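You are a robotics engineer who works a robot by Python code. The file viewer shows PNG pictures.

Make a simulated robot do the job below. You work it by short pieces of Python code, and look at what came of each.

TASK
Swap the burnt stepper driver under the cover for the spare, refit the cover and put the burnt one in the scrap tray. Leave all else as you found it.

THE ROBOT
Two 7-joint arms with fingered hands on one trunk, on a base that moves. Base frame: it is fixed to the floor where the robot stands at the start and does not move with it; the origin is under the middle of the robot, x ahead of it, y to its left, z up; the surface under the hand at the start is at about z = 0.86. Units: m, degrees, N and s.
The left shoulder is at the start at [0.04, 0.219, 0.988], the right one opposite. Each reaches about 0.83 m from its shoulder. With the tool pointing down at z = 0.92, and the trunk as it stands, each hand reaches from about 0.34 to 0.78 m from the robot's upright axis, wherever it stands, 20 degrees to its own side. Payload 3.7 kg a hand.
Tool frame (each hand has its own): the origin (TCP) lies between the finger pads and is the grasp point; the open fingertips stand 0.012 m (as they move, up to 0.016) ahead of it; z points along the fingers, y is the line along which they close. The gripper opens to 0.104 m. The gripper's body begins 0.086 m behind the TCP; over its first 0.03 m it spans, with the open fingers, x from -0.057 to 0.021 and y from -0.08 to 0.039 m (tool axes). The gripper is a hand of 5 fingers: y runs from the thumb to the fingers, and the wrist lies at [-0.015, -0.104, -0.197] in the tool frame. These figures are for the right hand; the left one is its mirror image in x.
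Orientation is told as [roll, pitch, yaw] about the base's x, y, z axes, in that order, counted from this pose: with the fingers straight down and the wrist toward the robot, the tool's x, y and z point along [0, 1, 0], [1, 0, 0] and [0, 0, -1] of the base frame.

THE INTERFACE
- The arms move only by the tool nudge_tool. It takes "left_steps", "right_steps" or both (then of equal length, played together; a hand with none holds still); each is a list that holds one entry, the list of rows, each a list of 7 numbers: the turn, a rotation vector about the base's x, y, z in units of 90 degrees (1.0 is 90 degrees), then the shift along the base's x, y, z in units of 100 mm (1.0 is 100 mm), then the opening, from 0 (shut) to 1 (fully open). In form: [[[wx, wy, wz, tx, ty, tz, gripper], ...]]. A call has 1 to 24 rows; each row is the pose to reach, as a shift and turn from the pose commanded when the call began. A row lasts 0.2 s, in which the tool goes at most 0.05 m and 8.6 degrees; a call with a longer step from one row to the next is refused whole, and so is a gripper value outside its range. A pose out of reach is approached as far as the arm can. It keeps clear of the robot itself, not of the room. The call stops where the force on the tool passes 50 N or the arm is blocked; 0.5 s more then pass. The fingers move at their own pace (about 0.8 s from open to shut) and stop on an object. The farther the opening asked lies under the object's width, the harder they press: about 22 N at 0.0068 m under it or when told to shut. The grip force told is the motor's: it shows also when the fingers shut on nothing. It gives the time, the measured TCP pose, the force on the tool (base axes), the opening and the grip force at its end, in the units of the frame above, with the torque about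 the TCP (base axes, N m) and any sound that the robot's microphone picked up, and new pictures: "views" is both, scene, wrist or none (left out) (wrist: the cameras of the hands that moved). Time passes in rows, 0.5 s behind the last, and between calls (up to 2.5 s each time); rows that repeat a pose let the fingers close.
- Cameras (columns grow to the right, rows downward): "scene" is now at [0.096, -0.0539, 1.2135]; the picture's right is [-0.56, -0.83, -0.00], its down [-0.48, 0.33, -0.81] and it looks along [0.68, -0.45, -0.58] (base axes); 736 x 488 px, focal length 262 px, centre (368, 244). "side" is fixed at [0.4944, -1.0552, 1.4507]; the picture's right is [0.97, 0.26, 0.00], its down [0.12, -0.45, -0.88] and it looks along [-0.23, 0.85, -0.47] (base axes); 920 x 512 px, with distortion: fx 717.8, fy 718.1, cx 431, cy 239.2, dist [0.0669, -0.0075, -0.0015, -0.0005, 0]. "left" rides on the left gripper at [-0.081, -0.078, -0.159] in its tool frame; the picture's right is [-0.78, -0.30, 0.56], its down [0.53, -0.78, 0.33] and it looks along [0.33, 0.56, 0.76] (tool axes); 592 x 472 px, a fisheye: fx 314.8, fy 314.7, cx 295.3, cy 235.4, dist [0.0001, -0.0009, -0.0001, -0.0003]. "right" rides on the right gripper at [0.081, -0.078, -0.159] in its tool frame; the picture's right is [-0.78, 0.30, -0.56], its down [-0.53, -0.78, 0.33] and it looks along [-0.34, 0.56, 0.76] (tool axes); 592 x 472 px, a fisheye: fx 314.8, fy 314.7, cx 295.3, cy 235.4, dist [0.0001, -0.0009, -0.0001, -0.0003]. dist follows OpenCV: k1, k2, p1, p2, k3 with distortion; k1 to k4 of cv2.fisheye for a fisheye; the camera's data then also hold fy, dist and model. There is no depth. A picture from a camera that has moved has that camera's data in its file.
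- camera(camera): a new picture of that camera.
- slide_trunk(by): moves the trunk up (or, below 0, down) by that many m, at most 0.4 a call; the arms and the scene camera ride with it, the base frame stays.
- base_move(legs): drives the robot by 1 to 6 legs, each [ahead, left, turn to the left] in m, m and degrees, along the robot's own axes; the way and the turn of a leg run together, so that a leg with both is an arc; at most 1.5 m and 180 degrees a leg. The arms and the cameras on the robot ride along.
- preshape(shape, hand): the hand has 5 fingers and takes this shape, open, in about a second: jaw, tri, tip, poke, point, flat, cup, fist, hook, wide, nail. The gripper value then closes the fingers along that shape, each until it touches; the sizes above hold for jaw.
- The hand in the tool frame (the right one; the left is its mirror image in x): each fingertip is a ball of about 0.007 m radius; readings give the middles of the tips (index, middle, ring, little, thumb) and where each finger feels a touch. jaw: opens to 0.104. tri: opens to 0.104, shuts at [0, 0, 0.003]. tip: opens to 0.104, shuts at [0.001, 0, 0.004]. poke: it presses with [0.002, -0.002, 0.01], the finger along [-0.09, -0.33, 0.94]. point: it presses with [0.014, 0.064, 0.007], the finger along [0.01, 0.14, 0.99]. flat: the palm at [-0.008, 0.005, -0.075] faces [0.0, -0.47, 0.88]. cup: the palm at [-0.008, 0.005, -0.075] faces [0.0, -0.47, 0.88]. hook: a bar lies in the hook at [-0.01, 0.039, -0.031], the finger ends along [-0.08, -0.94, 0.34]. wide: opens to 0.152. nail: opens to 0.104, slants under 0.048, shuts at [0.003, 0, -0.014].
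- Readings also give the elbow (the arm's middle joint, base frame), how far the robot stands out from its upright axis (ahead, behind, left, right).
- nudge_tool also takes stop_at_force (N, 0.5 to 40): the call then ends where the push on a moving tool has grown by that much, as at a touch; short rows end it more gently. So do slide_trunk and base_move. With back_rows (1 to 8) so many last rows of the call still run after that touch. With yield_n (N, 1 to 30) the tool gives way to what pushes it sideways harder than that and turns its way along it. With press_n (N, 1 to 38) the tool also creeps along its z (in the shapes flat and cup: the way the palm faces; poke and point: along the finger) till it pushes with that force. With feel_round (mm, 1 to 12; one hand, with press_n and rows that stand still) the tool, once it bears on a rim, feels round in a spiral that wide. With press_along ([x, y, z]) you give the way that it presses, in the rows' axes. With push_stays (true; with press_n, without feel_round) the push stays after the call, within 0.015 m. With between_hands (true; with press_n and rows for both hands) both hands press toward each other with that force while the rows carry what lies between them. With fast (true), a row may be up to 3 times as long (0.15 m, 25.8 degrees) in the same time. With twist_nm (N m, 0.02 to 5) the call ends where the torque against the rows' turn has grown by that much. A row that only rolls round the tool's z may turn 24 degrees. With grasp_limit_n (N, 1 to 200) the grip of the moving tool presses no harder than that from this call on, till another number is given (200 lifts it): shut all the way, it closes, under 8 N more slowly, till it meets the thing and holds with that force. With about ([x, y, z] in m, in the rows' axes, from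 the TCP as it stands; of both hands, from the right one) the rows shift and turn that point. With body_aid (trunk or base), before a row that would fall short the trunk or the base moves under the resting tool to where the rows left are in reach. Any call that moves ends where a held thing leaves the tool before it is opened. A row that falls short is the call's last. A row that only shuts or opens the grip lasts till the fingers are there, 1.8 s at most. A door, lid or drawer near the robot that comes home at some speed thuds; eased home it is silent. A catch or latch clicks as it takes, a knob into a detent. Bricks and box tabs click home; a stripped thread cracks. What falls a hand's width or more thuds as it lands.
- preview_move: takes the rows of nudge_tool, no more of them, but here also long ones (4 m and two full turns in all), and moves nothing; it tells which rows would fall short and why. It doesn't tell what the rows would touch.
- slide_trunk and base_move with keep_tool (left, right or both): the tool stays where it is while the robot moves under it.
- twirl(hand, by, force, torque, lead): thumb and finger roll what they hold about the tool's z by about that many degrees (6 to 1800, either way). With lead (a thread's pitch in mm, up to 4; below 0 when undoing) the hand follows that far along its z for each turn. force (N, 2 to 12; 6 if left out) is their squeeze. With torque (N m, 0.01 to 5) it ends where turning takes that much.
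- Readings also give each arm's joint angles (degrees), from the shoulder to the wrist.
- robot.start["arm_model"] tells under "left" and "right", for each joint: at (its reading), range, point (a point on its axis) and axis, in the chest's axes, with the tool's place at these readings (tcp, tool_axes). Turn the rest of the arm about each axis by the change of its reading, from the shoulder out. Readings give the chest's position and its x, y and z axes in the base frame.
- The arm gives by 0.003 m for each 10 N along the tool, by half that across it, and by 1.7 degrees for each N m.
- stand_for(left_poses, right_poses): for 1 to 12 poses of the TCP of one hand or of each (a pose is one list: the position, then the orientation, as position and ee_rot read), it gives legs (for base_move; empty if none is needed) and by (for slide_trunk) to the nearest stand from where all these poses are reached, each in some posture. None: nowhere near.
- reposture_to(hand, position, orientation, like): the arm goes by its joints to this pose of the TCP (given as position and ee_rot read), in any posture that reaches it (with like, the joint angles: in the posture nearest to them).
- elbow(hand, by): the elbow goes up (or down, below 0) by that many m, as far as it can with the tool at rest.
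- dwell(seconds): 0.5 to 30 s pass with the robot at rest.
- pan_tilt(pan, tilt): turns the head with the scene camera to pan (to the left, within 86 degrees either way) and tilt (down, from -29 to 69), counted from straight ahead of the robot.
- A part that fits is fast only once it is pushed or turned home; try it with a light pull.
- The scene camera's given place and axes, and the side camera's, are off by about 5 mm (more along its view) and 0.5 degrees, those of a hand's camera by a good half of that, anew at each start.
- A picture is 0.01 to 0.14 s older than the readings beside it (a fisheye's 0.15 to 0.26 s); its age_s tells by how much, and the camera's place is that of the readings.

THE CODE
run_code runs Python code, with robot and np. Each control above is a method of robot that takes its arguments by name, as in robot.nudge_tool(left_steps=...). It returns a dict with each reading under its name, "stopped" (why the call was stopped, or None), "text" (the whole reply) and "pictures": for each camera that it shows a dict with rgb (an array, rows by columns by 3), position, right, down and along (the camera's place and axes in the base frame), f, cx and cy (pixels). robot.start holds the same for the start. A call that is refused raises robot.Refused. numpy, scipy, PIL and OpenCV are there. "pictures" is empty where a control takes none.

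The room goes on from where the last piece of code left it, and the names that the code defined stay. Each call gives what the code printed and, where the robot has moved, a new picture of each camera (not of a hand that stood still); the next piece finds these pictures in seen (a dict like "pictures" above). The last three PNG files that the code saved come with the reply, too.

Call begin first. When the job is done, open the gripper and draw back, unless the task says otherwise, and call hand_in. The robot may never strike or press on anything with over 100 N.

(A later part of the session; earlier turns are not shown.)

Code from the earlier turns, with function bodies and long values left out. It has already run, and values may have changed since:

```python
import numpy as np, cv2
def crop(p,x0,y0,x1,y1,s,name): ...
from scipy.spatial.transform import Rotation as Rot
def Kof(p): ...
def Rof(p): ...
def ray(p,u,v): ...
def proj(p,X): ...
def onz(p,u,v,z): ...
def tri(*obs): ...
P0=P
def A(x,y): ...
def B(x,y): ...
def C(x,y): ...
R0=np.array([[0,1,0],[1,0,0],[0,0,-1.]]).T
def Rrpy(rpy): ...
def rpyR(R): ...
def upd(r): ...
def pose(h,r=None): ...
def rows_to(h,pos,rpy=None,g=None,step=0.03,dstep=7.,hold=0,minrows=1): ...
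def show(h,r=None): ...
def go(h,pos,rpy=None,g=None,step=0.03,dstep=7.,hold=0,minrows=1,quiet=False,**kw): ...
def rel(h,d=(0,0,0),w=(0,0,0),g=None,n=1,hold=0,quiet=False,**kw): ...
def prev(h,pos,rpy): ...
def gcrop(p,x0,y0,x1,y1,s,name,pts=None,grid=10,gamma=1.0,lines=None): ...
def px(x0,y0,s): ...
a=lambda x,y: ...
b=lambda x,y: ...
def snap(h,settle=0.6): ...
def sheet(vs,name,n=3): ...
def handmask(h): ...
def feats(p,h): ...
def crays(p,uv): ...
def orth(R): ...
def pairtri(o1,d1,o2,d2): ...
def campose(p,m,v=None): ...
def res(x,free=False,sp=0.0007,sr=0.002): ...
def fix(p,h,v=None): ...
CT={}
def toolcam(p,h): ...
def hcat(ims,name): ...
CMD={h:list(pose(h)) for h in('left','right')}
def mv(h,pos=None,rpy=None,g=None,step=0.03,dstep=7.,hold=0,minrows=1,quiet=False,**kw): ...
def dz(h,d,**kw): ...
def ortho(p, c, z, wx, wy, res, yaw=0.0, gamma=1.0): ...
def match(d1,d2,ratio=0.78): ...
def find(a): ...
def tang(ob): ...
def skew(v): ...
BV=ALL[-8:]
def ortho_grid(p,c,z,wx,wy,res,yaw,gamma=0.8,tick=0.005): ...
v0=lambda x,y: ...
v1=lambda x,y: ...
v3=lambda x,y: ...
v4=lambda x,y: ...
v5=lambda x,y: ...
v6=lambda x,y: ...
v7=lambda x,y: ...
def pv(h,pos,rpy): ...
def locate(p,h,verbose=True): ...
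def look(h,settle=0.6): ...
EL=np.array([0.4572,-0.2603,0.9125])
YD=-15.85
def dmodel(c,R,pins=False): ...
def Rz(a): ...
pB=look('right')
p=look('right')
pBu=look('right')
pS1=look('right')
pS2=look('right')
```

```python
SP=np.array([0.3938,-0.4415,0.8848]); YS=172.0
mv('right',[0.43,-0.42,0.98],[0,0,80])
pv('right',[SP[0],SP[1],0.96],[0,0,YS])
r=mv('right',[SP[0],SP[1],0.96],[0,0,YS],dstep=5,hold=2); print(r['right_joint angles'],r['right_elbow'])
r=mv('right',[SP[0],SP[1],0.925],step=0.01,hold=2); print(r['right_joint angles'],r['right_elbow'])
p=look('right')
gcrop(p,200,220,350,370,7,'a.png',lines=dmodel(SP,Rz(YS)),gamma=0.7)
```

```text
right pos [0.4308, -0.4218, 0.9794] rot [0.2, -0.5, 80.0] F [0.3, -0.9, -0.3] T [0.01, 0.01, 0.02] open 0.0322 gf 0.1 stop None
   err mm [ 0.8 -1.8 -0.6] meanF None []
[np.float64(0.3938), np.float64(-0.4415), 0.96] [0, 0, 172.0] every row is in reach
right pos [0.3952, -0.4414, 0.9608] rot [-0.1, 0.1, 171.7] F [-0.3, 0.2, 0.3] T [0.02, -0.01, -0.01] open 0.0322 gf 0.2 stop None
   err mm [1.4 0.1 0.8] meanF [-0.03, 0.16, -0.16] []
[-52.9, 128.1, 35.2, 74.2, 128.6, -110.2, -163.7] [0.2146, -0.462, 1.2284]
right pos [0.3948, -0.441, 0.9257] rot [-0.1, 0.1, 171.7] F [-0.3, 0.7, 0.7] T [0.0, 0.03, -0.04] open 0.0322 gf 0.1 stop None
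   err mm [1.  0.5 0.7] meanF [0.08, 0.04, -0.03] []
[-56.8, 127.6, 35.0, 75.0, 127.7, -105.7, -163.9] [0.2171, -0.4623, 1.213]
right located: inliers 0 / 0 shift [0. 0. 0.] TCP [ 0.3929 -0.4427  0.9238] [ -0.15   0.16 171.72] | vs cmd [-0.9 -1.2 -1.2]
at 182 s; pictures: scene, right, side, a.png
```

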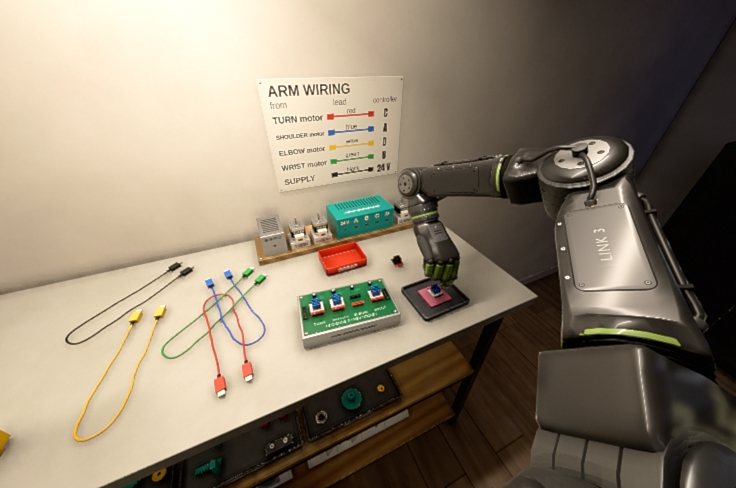

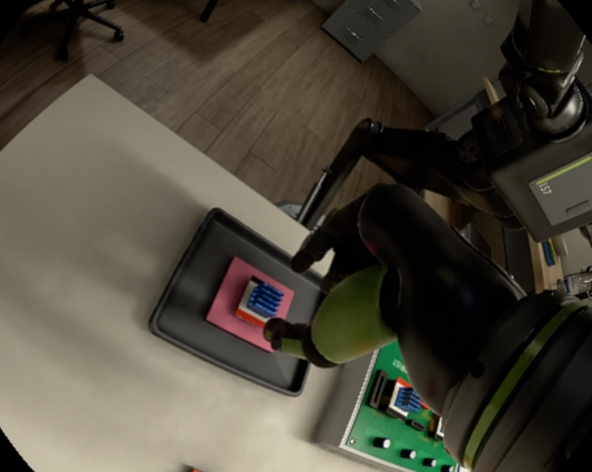

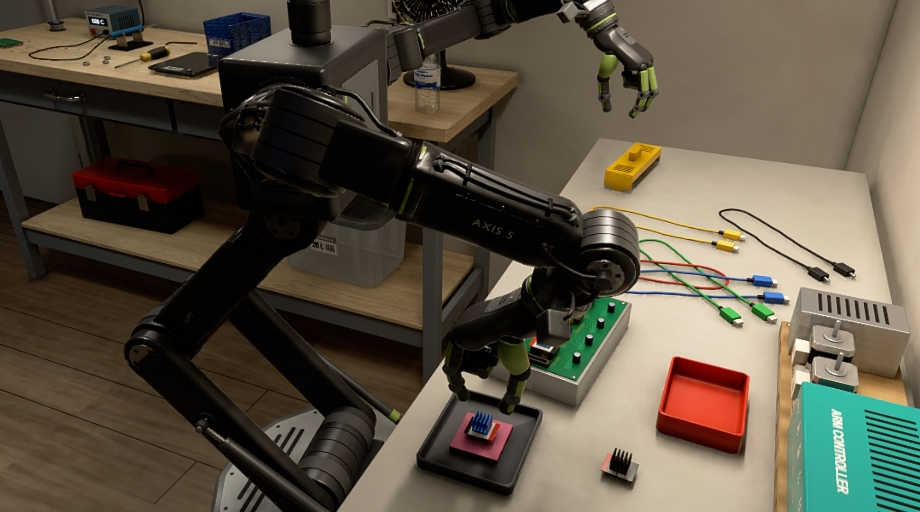

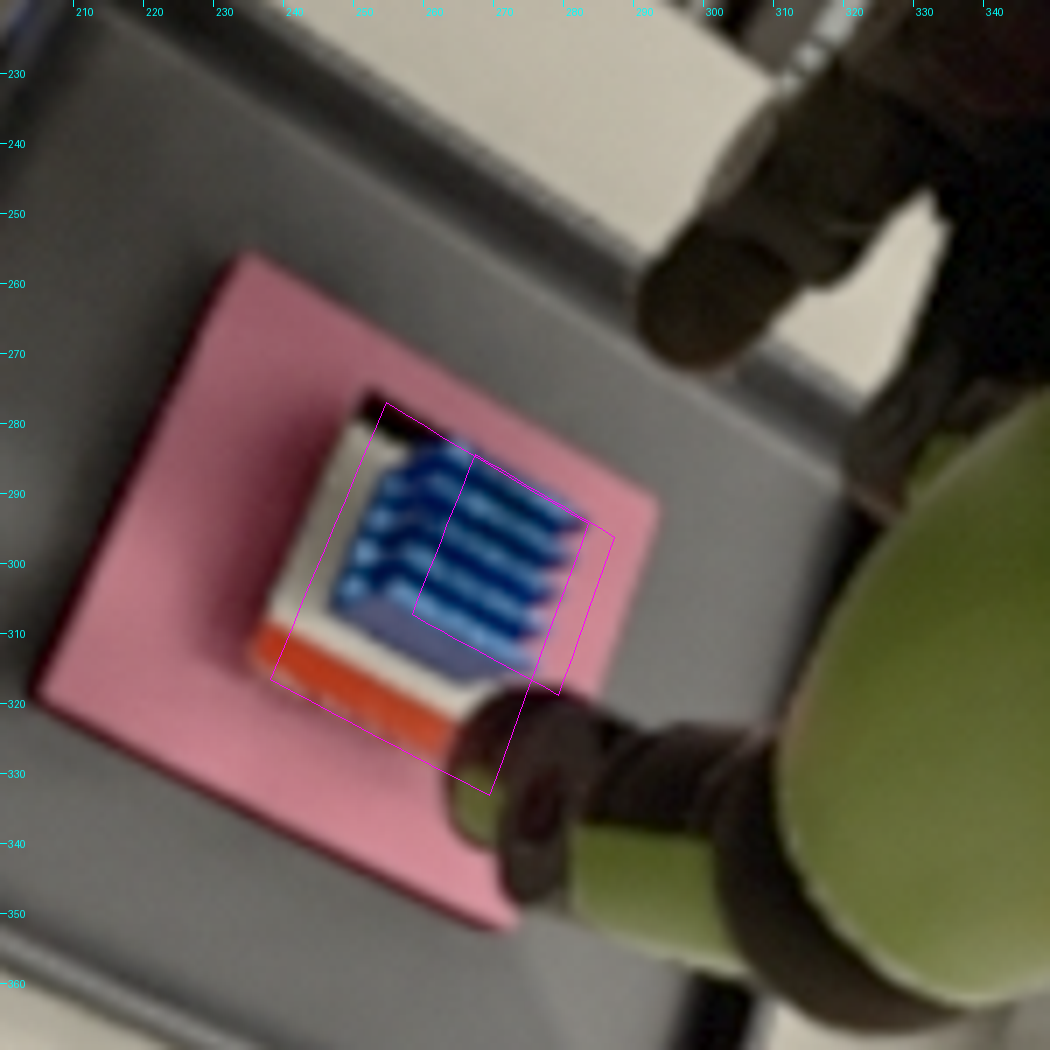

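```python
r=mv('right',[SP[0],SP[1]-0.001,0.902],step=0.005,hold=2); print(r['right_joint angles'])
p=snap('right'); tc=toolcam(p,'right'); print(p['tcp'],fix(p,'right')['position']-p['Rt']@CT['right'][0])
Rtd=np.array([[0,1,0],[1,0,0],[0,0,-1.]]).T   # driver axes in the tool frame when square
print('burnt in tool',pB['Rv'].T@(EL-pB['pv']))
gcrop(tc,220,235,330,345,9,'a.png',lines=dmodel(np.array([0.0015,0,0.902-SP[2]]),Rtd),gamma=0.7,pts=p['tips'][[0,4]])
```

```text
right pos [0.3938, -0.4417, 0.9025] rot [-0.1, 0.1, 171.7] F [0.0, 0.0, 0.2] T [0.02, 0.0, 0.03] open 0.0322 gf 0.1 stop None
   err mm [0.  0.8 0.5] meanF [-0.1, 0.28, 0.02] []
[-59.8, 127.7, 34.9, 74.8, 127.2, -103.0, -164.5]
[ 0.394  -0.4416  0.9027] [ 0.3946 -0.4431  0.9017]
burnt in tool [ 0.0017 -0.0003  0.0147]
at 184 s; pictures: scene, right, side, a.png
```

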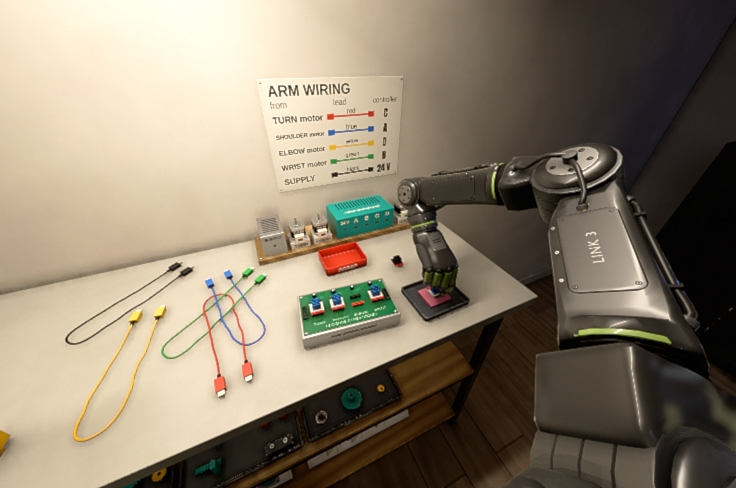

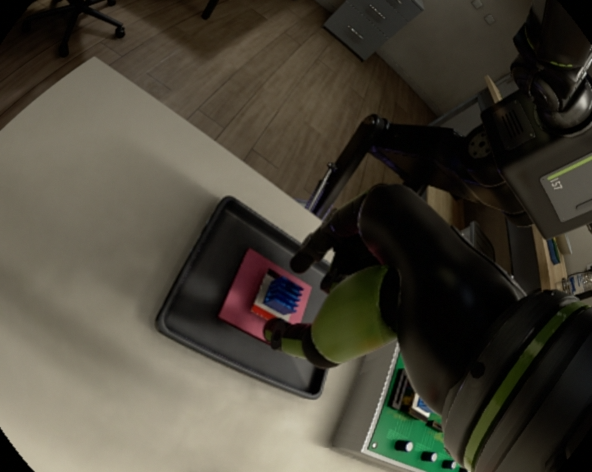

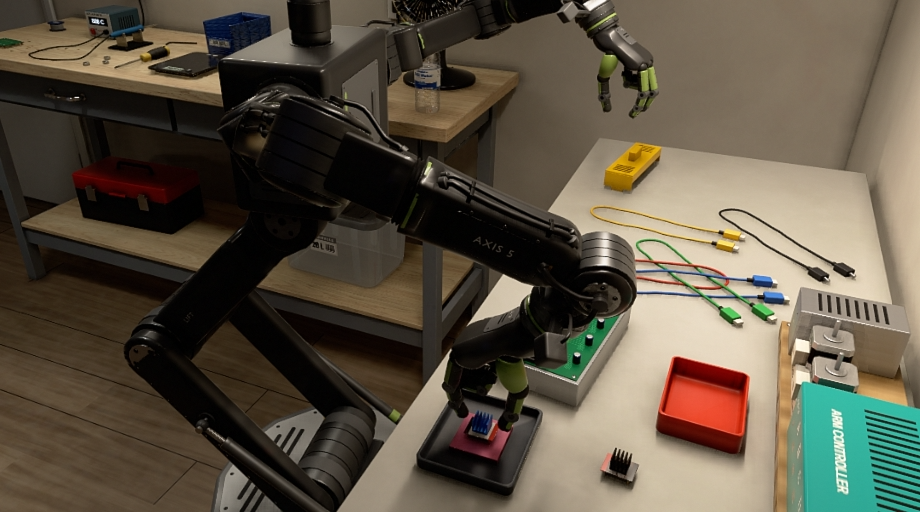

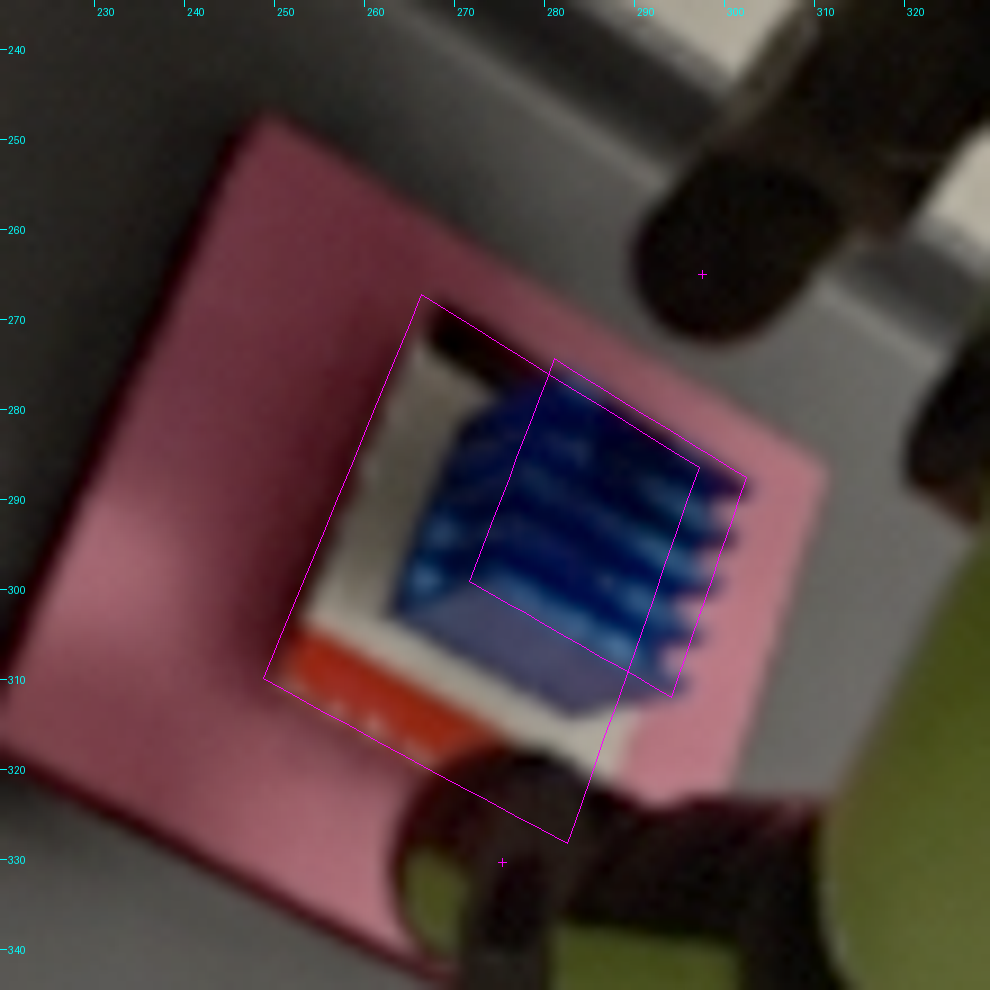

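```python
r=mv('right',[SP[0],SP[1]-0.0006,0.8985],step=0.002,hold=2)
r=mv('right',g=0.22,hold=2)
pa_=snap('right')
r=mv('right',g=0.0,hold=6,grasp_limit_n=14); print(r['right_fingertips'])
pb_=snap('right')
for k in range(3):
    r=dz('right',0.003,hold=2)
r=dz('right',0.02,step=0.007,hold=2)
pc_=snap('right')
hcat([gcrop(toolcam(q,'right'),235,250,315,335,7,None,lines=dmodel(np.array([0.001,0,0.014]),Rtd),gamma=0.6) for q in (pa_,pb_,pc_)],'a.png')
gcrop(snap('side',0),440,370,530,460,9,'b.png',gamma=0.6)
```

```text
right pos [0.3949, -0.4432, 0.8973] rot [-0.1, 0.1, 171.7] F [0.6, 0.5, 0.2] T [0.0, 0.0, -0.04] open 0.0322 gf 0.2 stop None
   err mm [ 1.1 -1.1 -1.2] meanF [-0.36, 0.09, -0.11] []
right pos [0.3948, -0.4432, 0.8974] rot [-0.1, 0.1, 171.7] F [-0.3, -0.4, -0.5] T [-0.02, 0.0, 0.0] open 0.0214 gf 0.0 stop None
   err mm [ 1.  -1.1 -1.1] meanF [-0.12, 0.09, -0.06] []
right pos [0.3948, -0.4433, 0.8974] rot [-0.1, 0.1, 171.7] F [0.8, -0.1, 0.3] T [0.03, -0.03, -0.02] open 0.014 gf 14.0 stop None
   err mm [ 1.  -1.2 -1.1] meanF [0.16, 0.0, 0.18] [('right_touch', [[-0.0002, 0.0106, 0.0039], None, None, None, [-0.0003, -0.0078, 0.0033]])]
[[-0.0002, 0.0137, 0.0038], [-0.0083, -0.003, -0.0583], [-0.0245, -0.0045, -0.0647], [-0.0371, -0.0057, -0.0701], [0.0003, -0.0136, 0.0028]]
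right pos [0.3928, -0.4422, 0.8995] rot [-0.1, 0.1, 171.7] F [0.2, -0.7, -0.5] T [0.01, 0.02, -0.01] open 0.014 gf 14.1 stop None
   err mm [-1.  -0.1 -2. ] meanF [0.07, 0.25, 0.05] [('right_touch', [[-0.0003, 0.0098, 0.0036], None, None, None, [0.0004, -0.008, 0.003]])]
right pos [0.3926, -0.4429, 0.904] rot [-0.1, 0.1, 171.7] F [0.4, 0.4, -0.1] T [-0.02, -0.03, 0.01] open 0.014 gf 14.5 stop None
   err mm [-1.2 -0.8 -0.5] meanF [-0.1, -0.12, -0.38] [('right_touch', [[0.0007, 0.0092, 0.0041], None, None, None, [-0.0003, -0.0074, 0.0029]])]
right pos [0.3939, -0.4417, 0.9076] rot [-0.1, 0.1, 171.7] F [0.4, 0.1, -0.4] T [0.01, 0.04, 0.01] open 0.014 gf 14.2 stop None
   err mm [0.1 0.4 0.1] meanF [-0.29, -0.27, -0.08] [('right_touch', [[-0.0003, 0.01, 0.0047], None, None, None, [-0.0008, -0.0086, 0.003]])]
right pos [0.3932, -0.4415, 0.9263] rot [-0.1, 0.1, 171.7] F [0.3, -0.1, -0.2] T [0.04, 0.02, 0.04] open 0.014 gf 14.0 stop None
   err mm [-0.6  0.6 -1.2] meanF [-0.25, -0.2, 0.14] [('right_touch', [[-0.0006, 0.0104, 0.0029], None, None, None, [-0.0004, -0.0075, 0.0032]])]
at 194 s; pictures: scene, right, side, a.png, b.png
```

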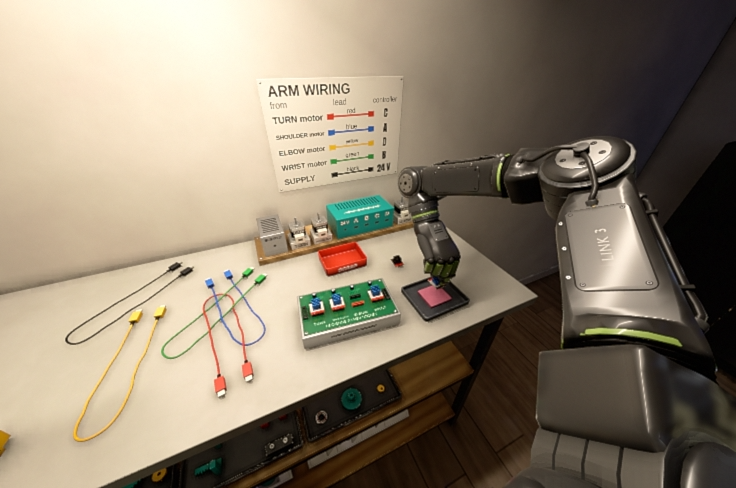

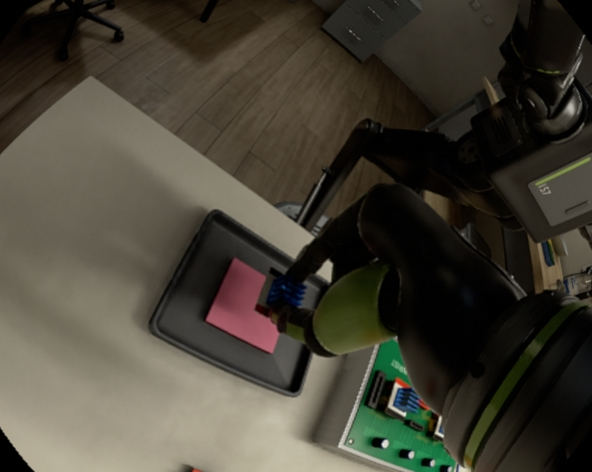

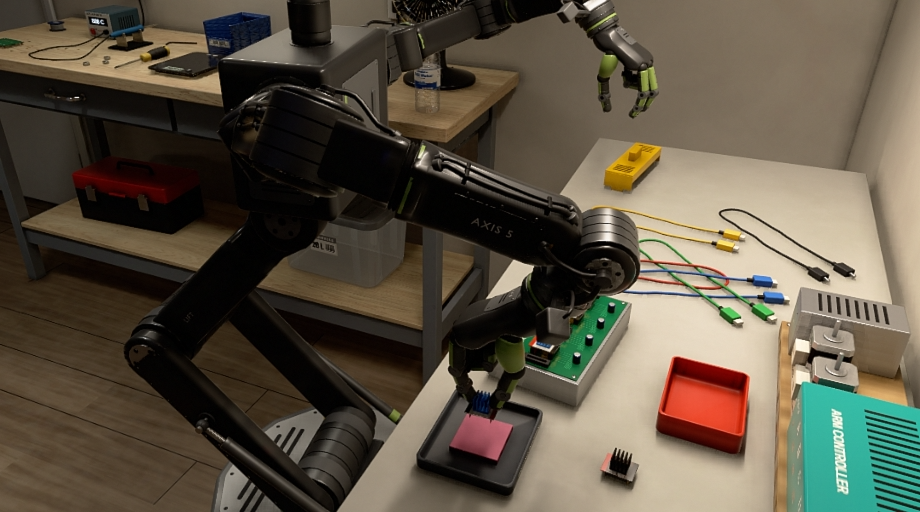

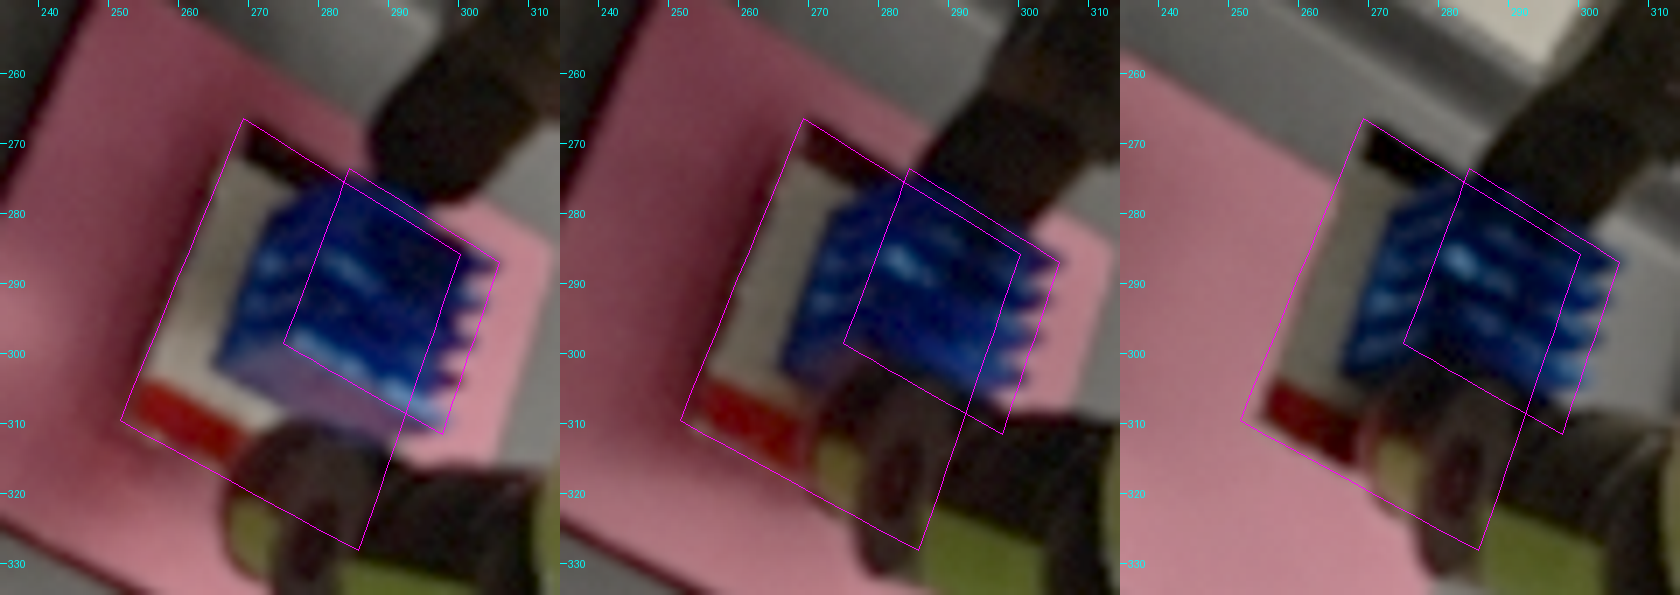

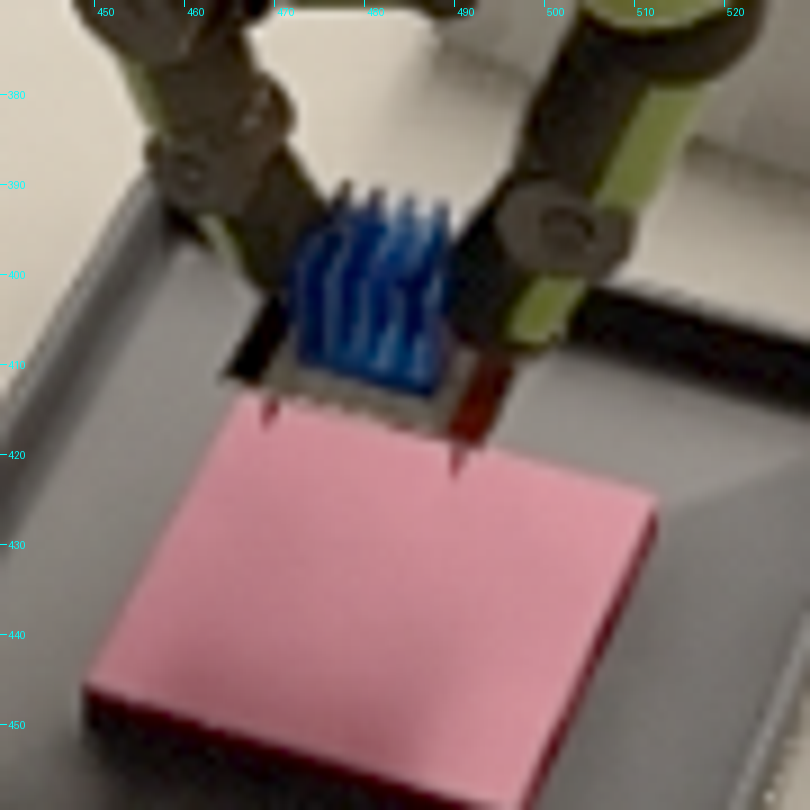

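```python
r=mv('right',[0.40,-0.44,0.98],step=0.012)
r=mv('right',[0.43,-0.42,0.99],[0,0,85],dstep=5)
r=mv('right',[0.45,-0.34,0.99],[0,0,YD],dstep=5)
r=mv('right',[EL[0],EL[1],0.985],step=0.02)
r=mv('right',[EL[0],EL[1],0.965],step=0.01,hold=2); print(r['right_joint angles'],r['right_elbow'])
pH=look('right')
gcrop(toolcam(pH,'right'),225,250,315,345,10,'a.png',lines=dmodel(np.array([0.000,0,0.0135]),Rtd),gamma=0.7)
# candidate observer poses for the left hand
def left_obs(cam,target,pix=(430,250),roll=0.):
    """left TCP pose that puts the camera at cam with target on pixel pix"""
    dcam=crays(P0['left'],[pix])[0]; dt=CT['left'][1]@dcam
    dw=np.array(target)-cam; dw/=np.linalg.norm(dw)
    Rb=Rot.align_vectors([dw],[R0@dt])[0].as_matrix()@R0
    R=Rot.from_rotvec(dw*roll,degrees=True).as_matrix()@Rb
    return np.array(cam)-R@CT['left'][0],R
for cam in ([0.30,-0.17,0.99],[0.27,-0.19,0.97],[0.50,-0.02,1.02],[0.52,0.0,1.05]):
    for roll in (-60,-30,0,30,60):
        ps,R=left_obs(np.array(cam),[EL[0],EL[1],0.92],(500,240),roll)
        print(cam,roll,ps.round(3),rpyR(R).round(0),'wrist',(ps+R@[0.015,-0.104,-0.197]).round(3))
print('right cam',pH['position'],'right wrist',pH['pv']+pH['Rv']@[-0.015,-0.104,-0.197])
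```

```text
right pos [0.4005, -0.4394, 0.9803] rot [-0.1, 0.2, 171.7] F [-0.2, -0.3, -0.1] T [-0.01, -0.02, 0.0] open 0.014 gf 13.7 stop None
   err mm [0.5 0.6 0.3] meanF None [('right_touch', [[-0.0001, 0.0101, 0.0037], None, None, None, [-0.0004, -0.0075, 0.0028]])]
right pos [0.4306, -0.4207, 0.9892] rot [0.2, 0.2, 85.1] F [-0.2, -1.8, -0.5] T [-0.01, 0.02, -0.01] open 0.0126 gf 14.5 stop None
   err mm [ 0.6 -0.7 -0.8] meanF None [('right_touch', [[0.0003, 0.0098, 0.0037], None, None, None, [0.0013, -0.0078, 0.0028]])]
right pos [0.4496, -0.3403, 0.9896] rot [0.0, 0.1, -16.1] F [0.0, -0.6, -0.3] T [0.0, 0.02, 0.01] open 0.0126 gf 14.0 stop None
   err mm [-0.4 -0.3 -0.4] meanF None [('right_touch', [[-0.0005, 0.0103, 0.0042], None, None, None, [-0.0002, -0.0082, 0.0028]])]
right pos [0.4576, -0.2586, 0.9849] rot [0.4, 0.0, -16.1] F [-0.2, 0.4, -0.2] T [-0.03, 0.01, 0.02] open 0.0126 gf 14.5 stop None
   err mm [ 0.4  1.7 -0.1] meanF None [('right_touch', [[0.0, 0.0097, 0.0047], None, None, None, [-0.0005, -0.0077, 0.0037]])]
right pos [0.4569, -0.2595, 0.9655] rot [0.3, 0.0, -15.9] F [0.5, -0.6, 0.2] T [0.02, 0.01, 0.02] open 0.0126 gf 13.8 stop None
   err mm [-0.3  0.8  0.5] meanF [0.18, 0.01, -0.13] [('right_touch', [[0.0005, 0.0106, 0.0038], None, None, None, [-0.0005, -0.008, 0.0027]])]
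[-32.2, 134.0, 28.7, 125.6, 72.0, -54.1, 92.4] [0.1752, -0.4411, 1.2971]
right located: inliers 229 / 290 shift [ 0.2 -2.1  0.8] TCP [ 0.4567 -0.2609  0.9655] [  0.25  -0.04 -16.03] | vs cmd [-0.5 -0.6  0.5]
[0.3, -0.17, 0.99] -60 [ 0.407 -0.187  0.825] [-58.   8.  48.] wrist [ 0.216 -0.135  0.929]
[0.3, -0.17, 0.99] -30 [ 0.444 -0.147  0.858] [-50. -19.  36.] wrist [ 0.241 -0.096  0.934]
[0.3, -0.17, 0.99] 0 [ 0.477 -0.132  0.911] [-31. -42.  15.] wrist [ 0.268 -0.069  0.961]
[0.3, -0.17, 0.99] 30 [ 0.495 -0.146  0.97 ] [  7. -54. -25.] wrist [ 0.291 -0.061  1.001]
[0.3, -0.17, 0.99] 60 [ 0.494 -0.186  1.02 ] [ 49. -46. -69.] wrist [ 0.302 -0.075  1.045]
[0.27, -0.19, 0.97] -60 [ 0.403 -0.184  0.824] [-64.  -0.  54.] wrist [ 0.193 -0.162  0.897]
[0.27, -0.19, 0.97] -30 [ 0.429 -0.141  0.864] [-54. -28.  44.] wrist [ 0.212 -0.12   0.909]
[0.27, -0.19, 0.97] 0 [ 0.451 -0.126  0.922] [-32. -52.  22.] wrist [ 0.231 -0.092  0.94 ]
[0.27, -0.19, 0.97] 30 [ 0.461 -0.142  0.984] [ 20. -61. -29.] wrist [ 0.245 -0.084  0.984]
[0.27, -0.19, 0.97] 60 [ 0.458 -0.185  1.031] [ 63. -46. -72.] wrist [ 0.252 -0.099  1.028]
[0.5, -0.02, 1.02] -60 [ 0.403 -0.111  0.874] [-58.  62.   1.] wrist [0.431 0.065 1.009]
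[0.5, -0.02, 1.02] -30 [ 0.462 -0.111  0.849] [-61.  34. -13.] wrist [0.463 0.073 0.975]
[0.5, -0.02, 1.02] 0 [ 0.524 -0.124  0.854] [-57.   6. -23.] wrist [0.507 0.072 0.96 ]
[0.5, -0.02, 1.02] 30 [ 0.574 -0.147  0.888] [-48. -20. -36.] wrist [0.552 0.061 0.967]
[0.5, -0.02, 1.02] 60 [ 0.596 -0.173  0.942] [-29. -42. -58.] wrist [0.586 0.043 0.995]
[0.52, 0.0, 1.05] -60 [ 0.413 -0.077  0.902] [-48.  64.   7.] wrist [0.454 0.088 1.048]
[0.52, 0.0, 1.05] -30 [ 0.471 -0.077  0.875] [-57.  37. -12.] wrist [0.484 0.097 1.014]
[0.52, 0.0, 1.05] 0 [ 0.533 -0.092  0.876] [-54.  11. -25.] wrist [0.528 0.096 0.997]
[0.52, 0.0, 1.05] 30 [ 0.583 -0.119  0.906] [-46. -15. -38.] wrist [0.573 0.083 1.001]
[0.52, 0.0, 1.05] 60 [ 0.607 -0.15   0.956] [-29. -37. -59.] wrist [0.607 0.062 1.025]
right cam [ 0.4032 -0.1597  1.1285] right wrist [ 0.3522 -0.2474  1.1624]
at 207 s; pictures: scene, right, side, a.png
```

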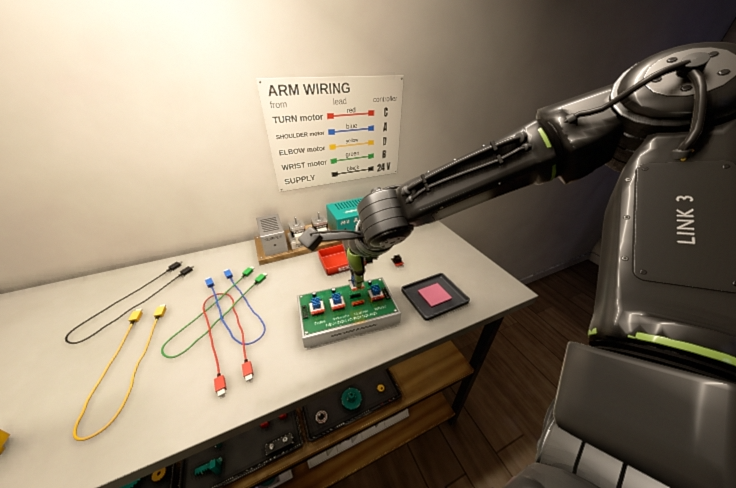

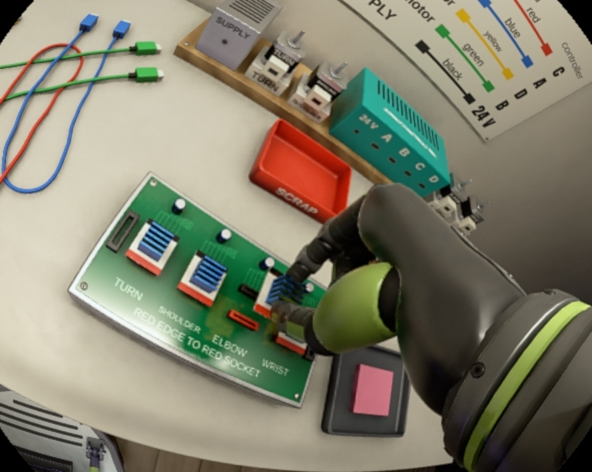

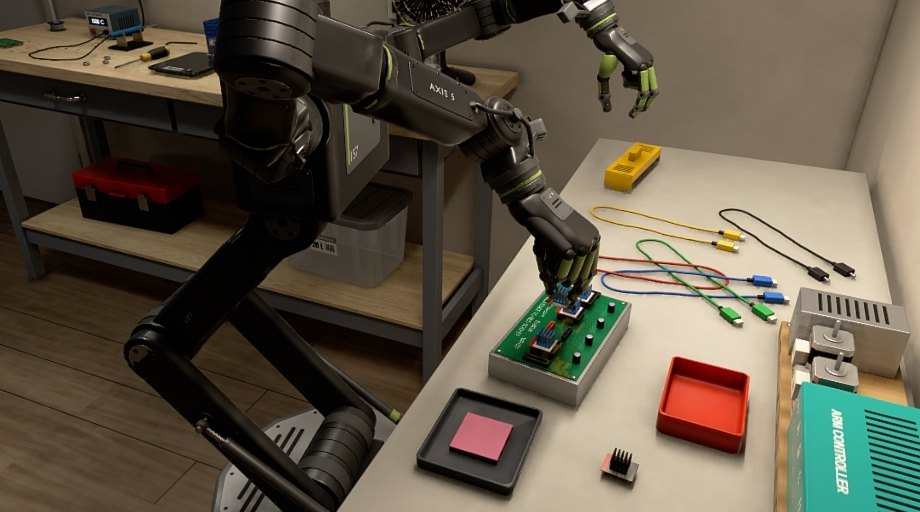

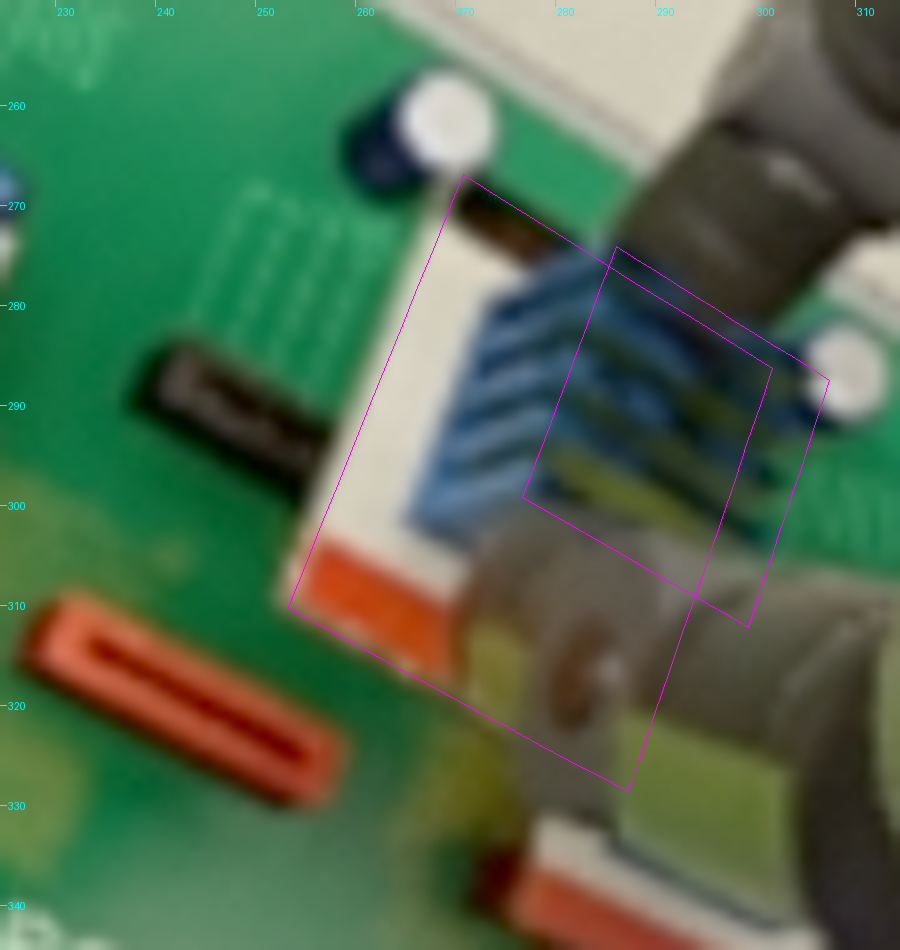

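```python
for cam,pix,roll in (([0.27,-0.13,0.99],(500,240),25),([0.28,-0.10,1.0],(500,240),25),([0.33,-0.06,1.02],(500,240),30),([0.52,-0.01,1.04],(500,240),60),([0.52,0.0,1.06],(480,200),60),([0.52,0.0,1.08],(450,130),30),([0.52,0.0,1.08],(400,100),10)):
    ps,R=left_obs(np.array(cam),[EL[0],EL[1],0.92],pix,roll)
    print(cam,roll,ps.round(3),rpyR(R).round(0),'wrist',(ps+R@[0.015,-0.104,-0.197]).round(3))
    print('    ',robot.preview_move(left_steps=[rows_to('left',ps,R,step=0.04,dstep=8)])['text'].split('\n')[0])
```

```text
[0.27, -0.13, 0.99] 25 [ 0.465 -0.117  0.963] [ -9. -56. -14.] wrist [ 0.265 -0.021  0.983]
     every row is in reach
[0.28, -0.1, 1.0] 25 [ 0.473 -0.108  0.958] [-17. -53. -13.] wrist [0.285 0.009 0.987]
     every row is in reach
[0.33, -0.06, 1.02] 30 [ 0.508 -0.111  0.952] [-22. -45. -22.] wrist [0.356 0.045 1.002]
     every row is in reach
[0.52, -0.01, 1.04] 60 [ 0.606 -0.162  0.948] [-30. -38. -59.] wrist [0.607 0.051 1.014]
     every row is in reach
[0.52, 0.0, 1.06] 60 [ 0.603 -0.142  0.951] [-20. -32. -69.] wrist [0.613 0.058 1.05 ]
     every row is in reach
[0.52, 0.0, 1.08] 30 [ 0.567 -0.084  0.908] [-29.  -5. -59.] wrist [0.6   0.073 1.063]
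     every row is in reach
[0.52, 0.0, 1.08] 10 [ 0.509 -0.064  0.894] [-42.  10. -60.] wrist [0.592 0.075 1.047]
     every row is in reach
at 207 s; pictures: scene, side
```

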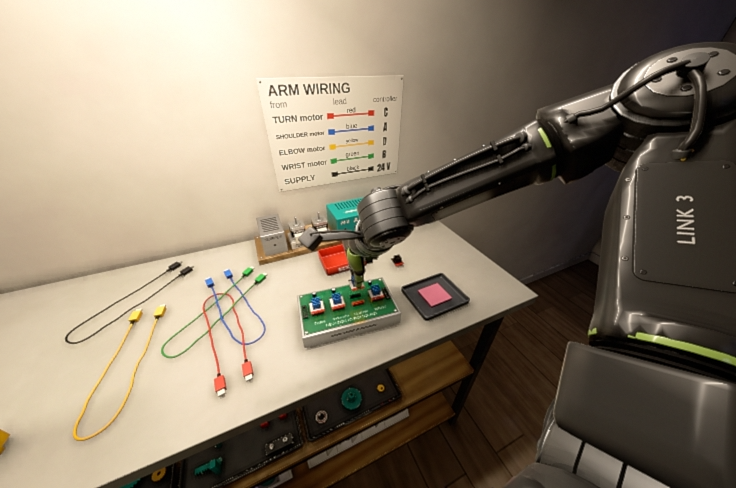

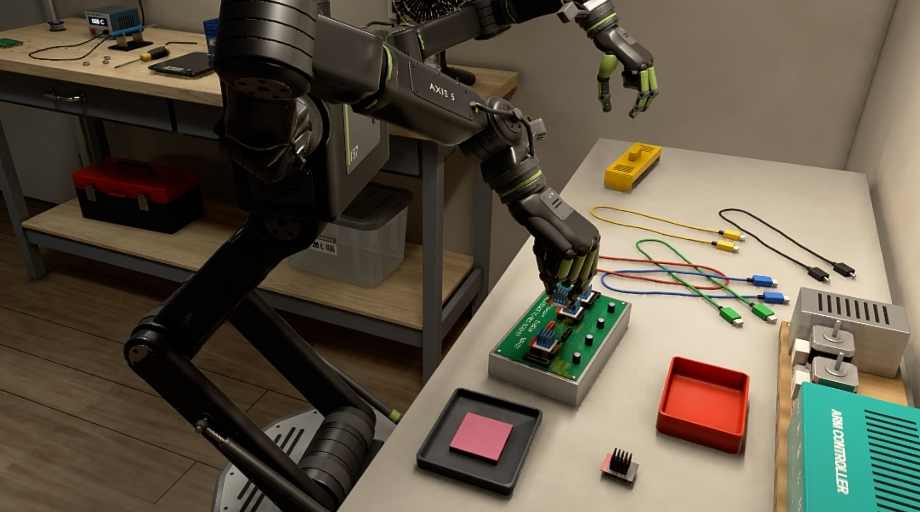

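```python
r=mv('left',[0.47,0.08,1.03],[-9,-56,-14],step=0.02,dstep=5); print(r['left_joint angles'],r['left_elbow'])
r=mv('left',[0.465,0.0,0.985],step=0.02); print(r['left_joint angles'],r['left_elbow'])
r=mv('left',[0.465,-0.07,0.975],step=0.01,stop_at_force=6); print(r['left_joint angles'],r['left_elbow'])
```

```text
left pos [0.4698, 0.0794, 1.0288] rot [-8.9, -56.0, -14.1] F [-0.3, 0.0, -0.2] T [0.02, 0.02, -0.01] open 0.0329 gf 0.1 stop None
   err mm [-0.2 -0.6 -1.2] meanF None []
[66.9, 54.9, -82.1, 141.4, -19.0, -63.8, 92.9] [0.225, 0.4673, 1.0387]
left pos [0.4657, -0.0004, 0.9839] rot [-8.7, -55.9, -14.2] F [0.6, -0.3, 0.4] T [0.02, 0.01, -0.01] open 0.0329 gf 0.1 stop None
   err mm [ 0.7 -0.4 -1.1] meanF None []
[61.0, 36.0, -87.0, 133.5, -28.7, -74.2, 90.0] [0.2776, 0.3895, 0.9844]
left pos [0.4665, -0.0703, 0.9743] rot [-8.7, -55.9, -14.2] F [0.1, 0.5, 0.2] T [0.02, 0.01, 0.03] open 0.0329 gf 0.1 stop None
   err mm [ 1.5 -0.3 -0.7] meanF None []
[60.2, 21.6, -88.2, 125.0, -30.1, -79.5, 87.5] [0.3014, 0.3192, 0.9639]
at 215 s; pictures: scene, left, side
```

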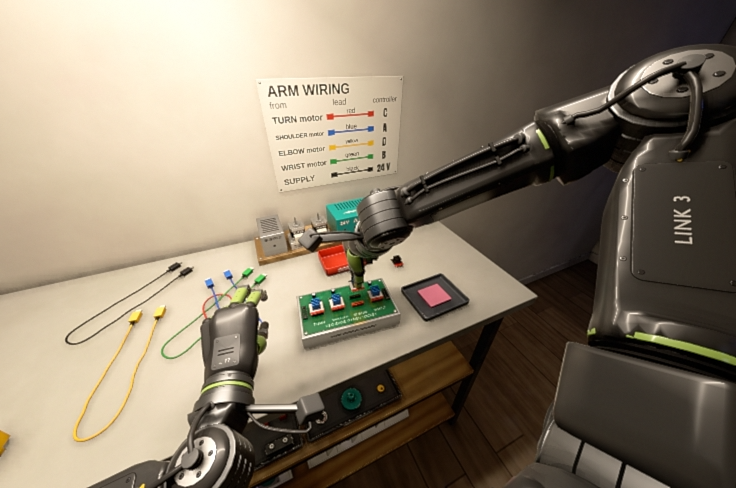

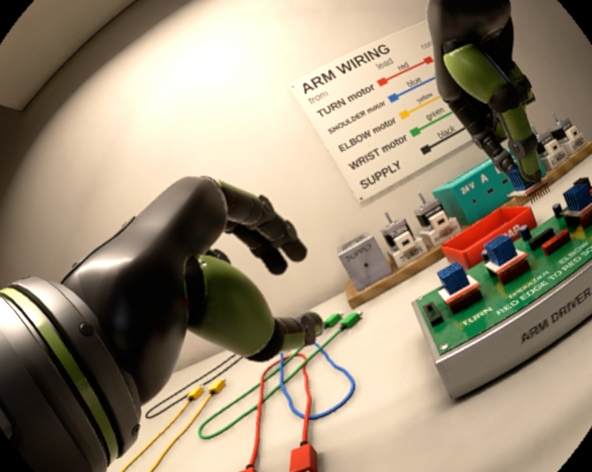

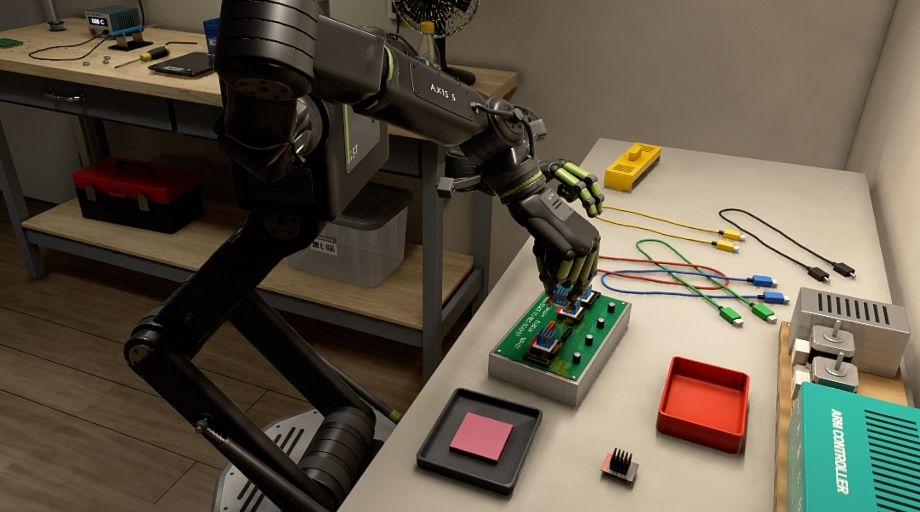

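```python
r=mv('left',[0.485,-0.10,0.968],step=0.01,stop_at_force=6)
r=mv('right',[EL[0]+0.0003,EL[1]+0.0004,0.9415],step=0.005,hold=2)
pr=look('right'); pl=look('left')
def slots(z=0.9085):
    L=[];R=Rz(YD)
    for u in (-0.0118,0.0118):
        L.append((np.array([EL[0],EL[1],z])+R@[u,-0.0105,0],np.array([EL[0],EL[1],z])+R@[u,0.0105,0]))
    return L
c=pr['pv']+pr['Rv']@[0,0,0.0135]
u,v=proj(pl,[EL])[0].astype(int)
hcat([gcrop(pl,u-45,v-60,u+45,v+35,9,None,gamma=0.6),gcrop(pl,u-45,v-60,u+45,v+35,9,None,gamma=0.6,lines=slots()+dmodel(c,pr['Rv']@Rtd))],'a.png'); print(u,v)
gcrop(pr,225,250,315,345,10,'b.png',lines=slots(),gamma=0.7)
gcrop(snap('side',0),520,290,600,360,11,'c.png',gamma=0.6)
```

```text
left pos [0.4863, -0.1009, 0.9661] rot [-8.7, -55.9, -14.2] F [-0.5, -0.2, 0.6] T [0.02, 0.02, -0.01] open 0.0329 gf 0.0 stop None
   err mm [ 1.3 -0.9 -1.9] meanF None []
right pos [0.4587, -0.2618, 0.9428] rot [0.2, 0.1, -16.0] F [0.0, -0.1, -0.9] T [0.04, -0.04, 0.0] open 0.0126 gf 14.2 stop None
   err mm [ 1.2 -1.9  1.3] meanF [0.08, -0.06, 0.42] [('right_touch', [[-0.0004, 0.0099, 0.0038], None, None, None, [-0.0001, -0.0076, 0.003]])]
right located: inliers 215 / 270 shift [ 0.6 -1.2 -0.1] TCP [ 0.4581 -0.2621  0.942 ] [  0.22   0.18 -16.05] | vs cmd [ 0.6 -2.2  0.5]
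left located: inliers 201 / 265 shift [-0.2 -1.2 -0.3] TCP [ 0.4877 -0.1016  0.9675] [ -8.75 -55.83 -14.16] | vs cmd [ 2.7 -1.6 -0.5]
538 241
at 219 s; pictures: scene, right, left, side, a.png, b.png, c.png
```

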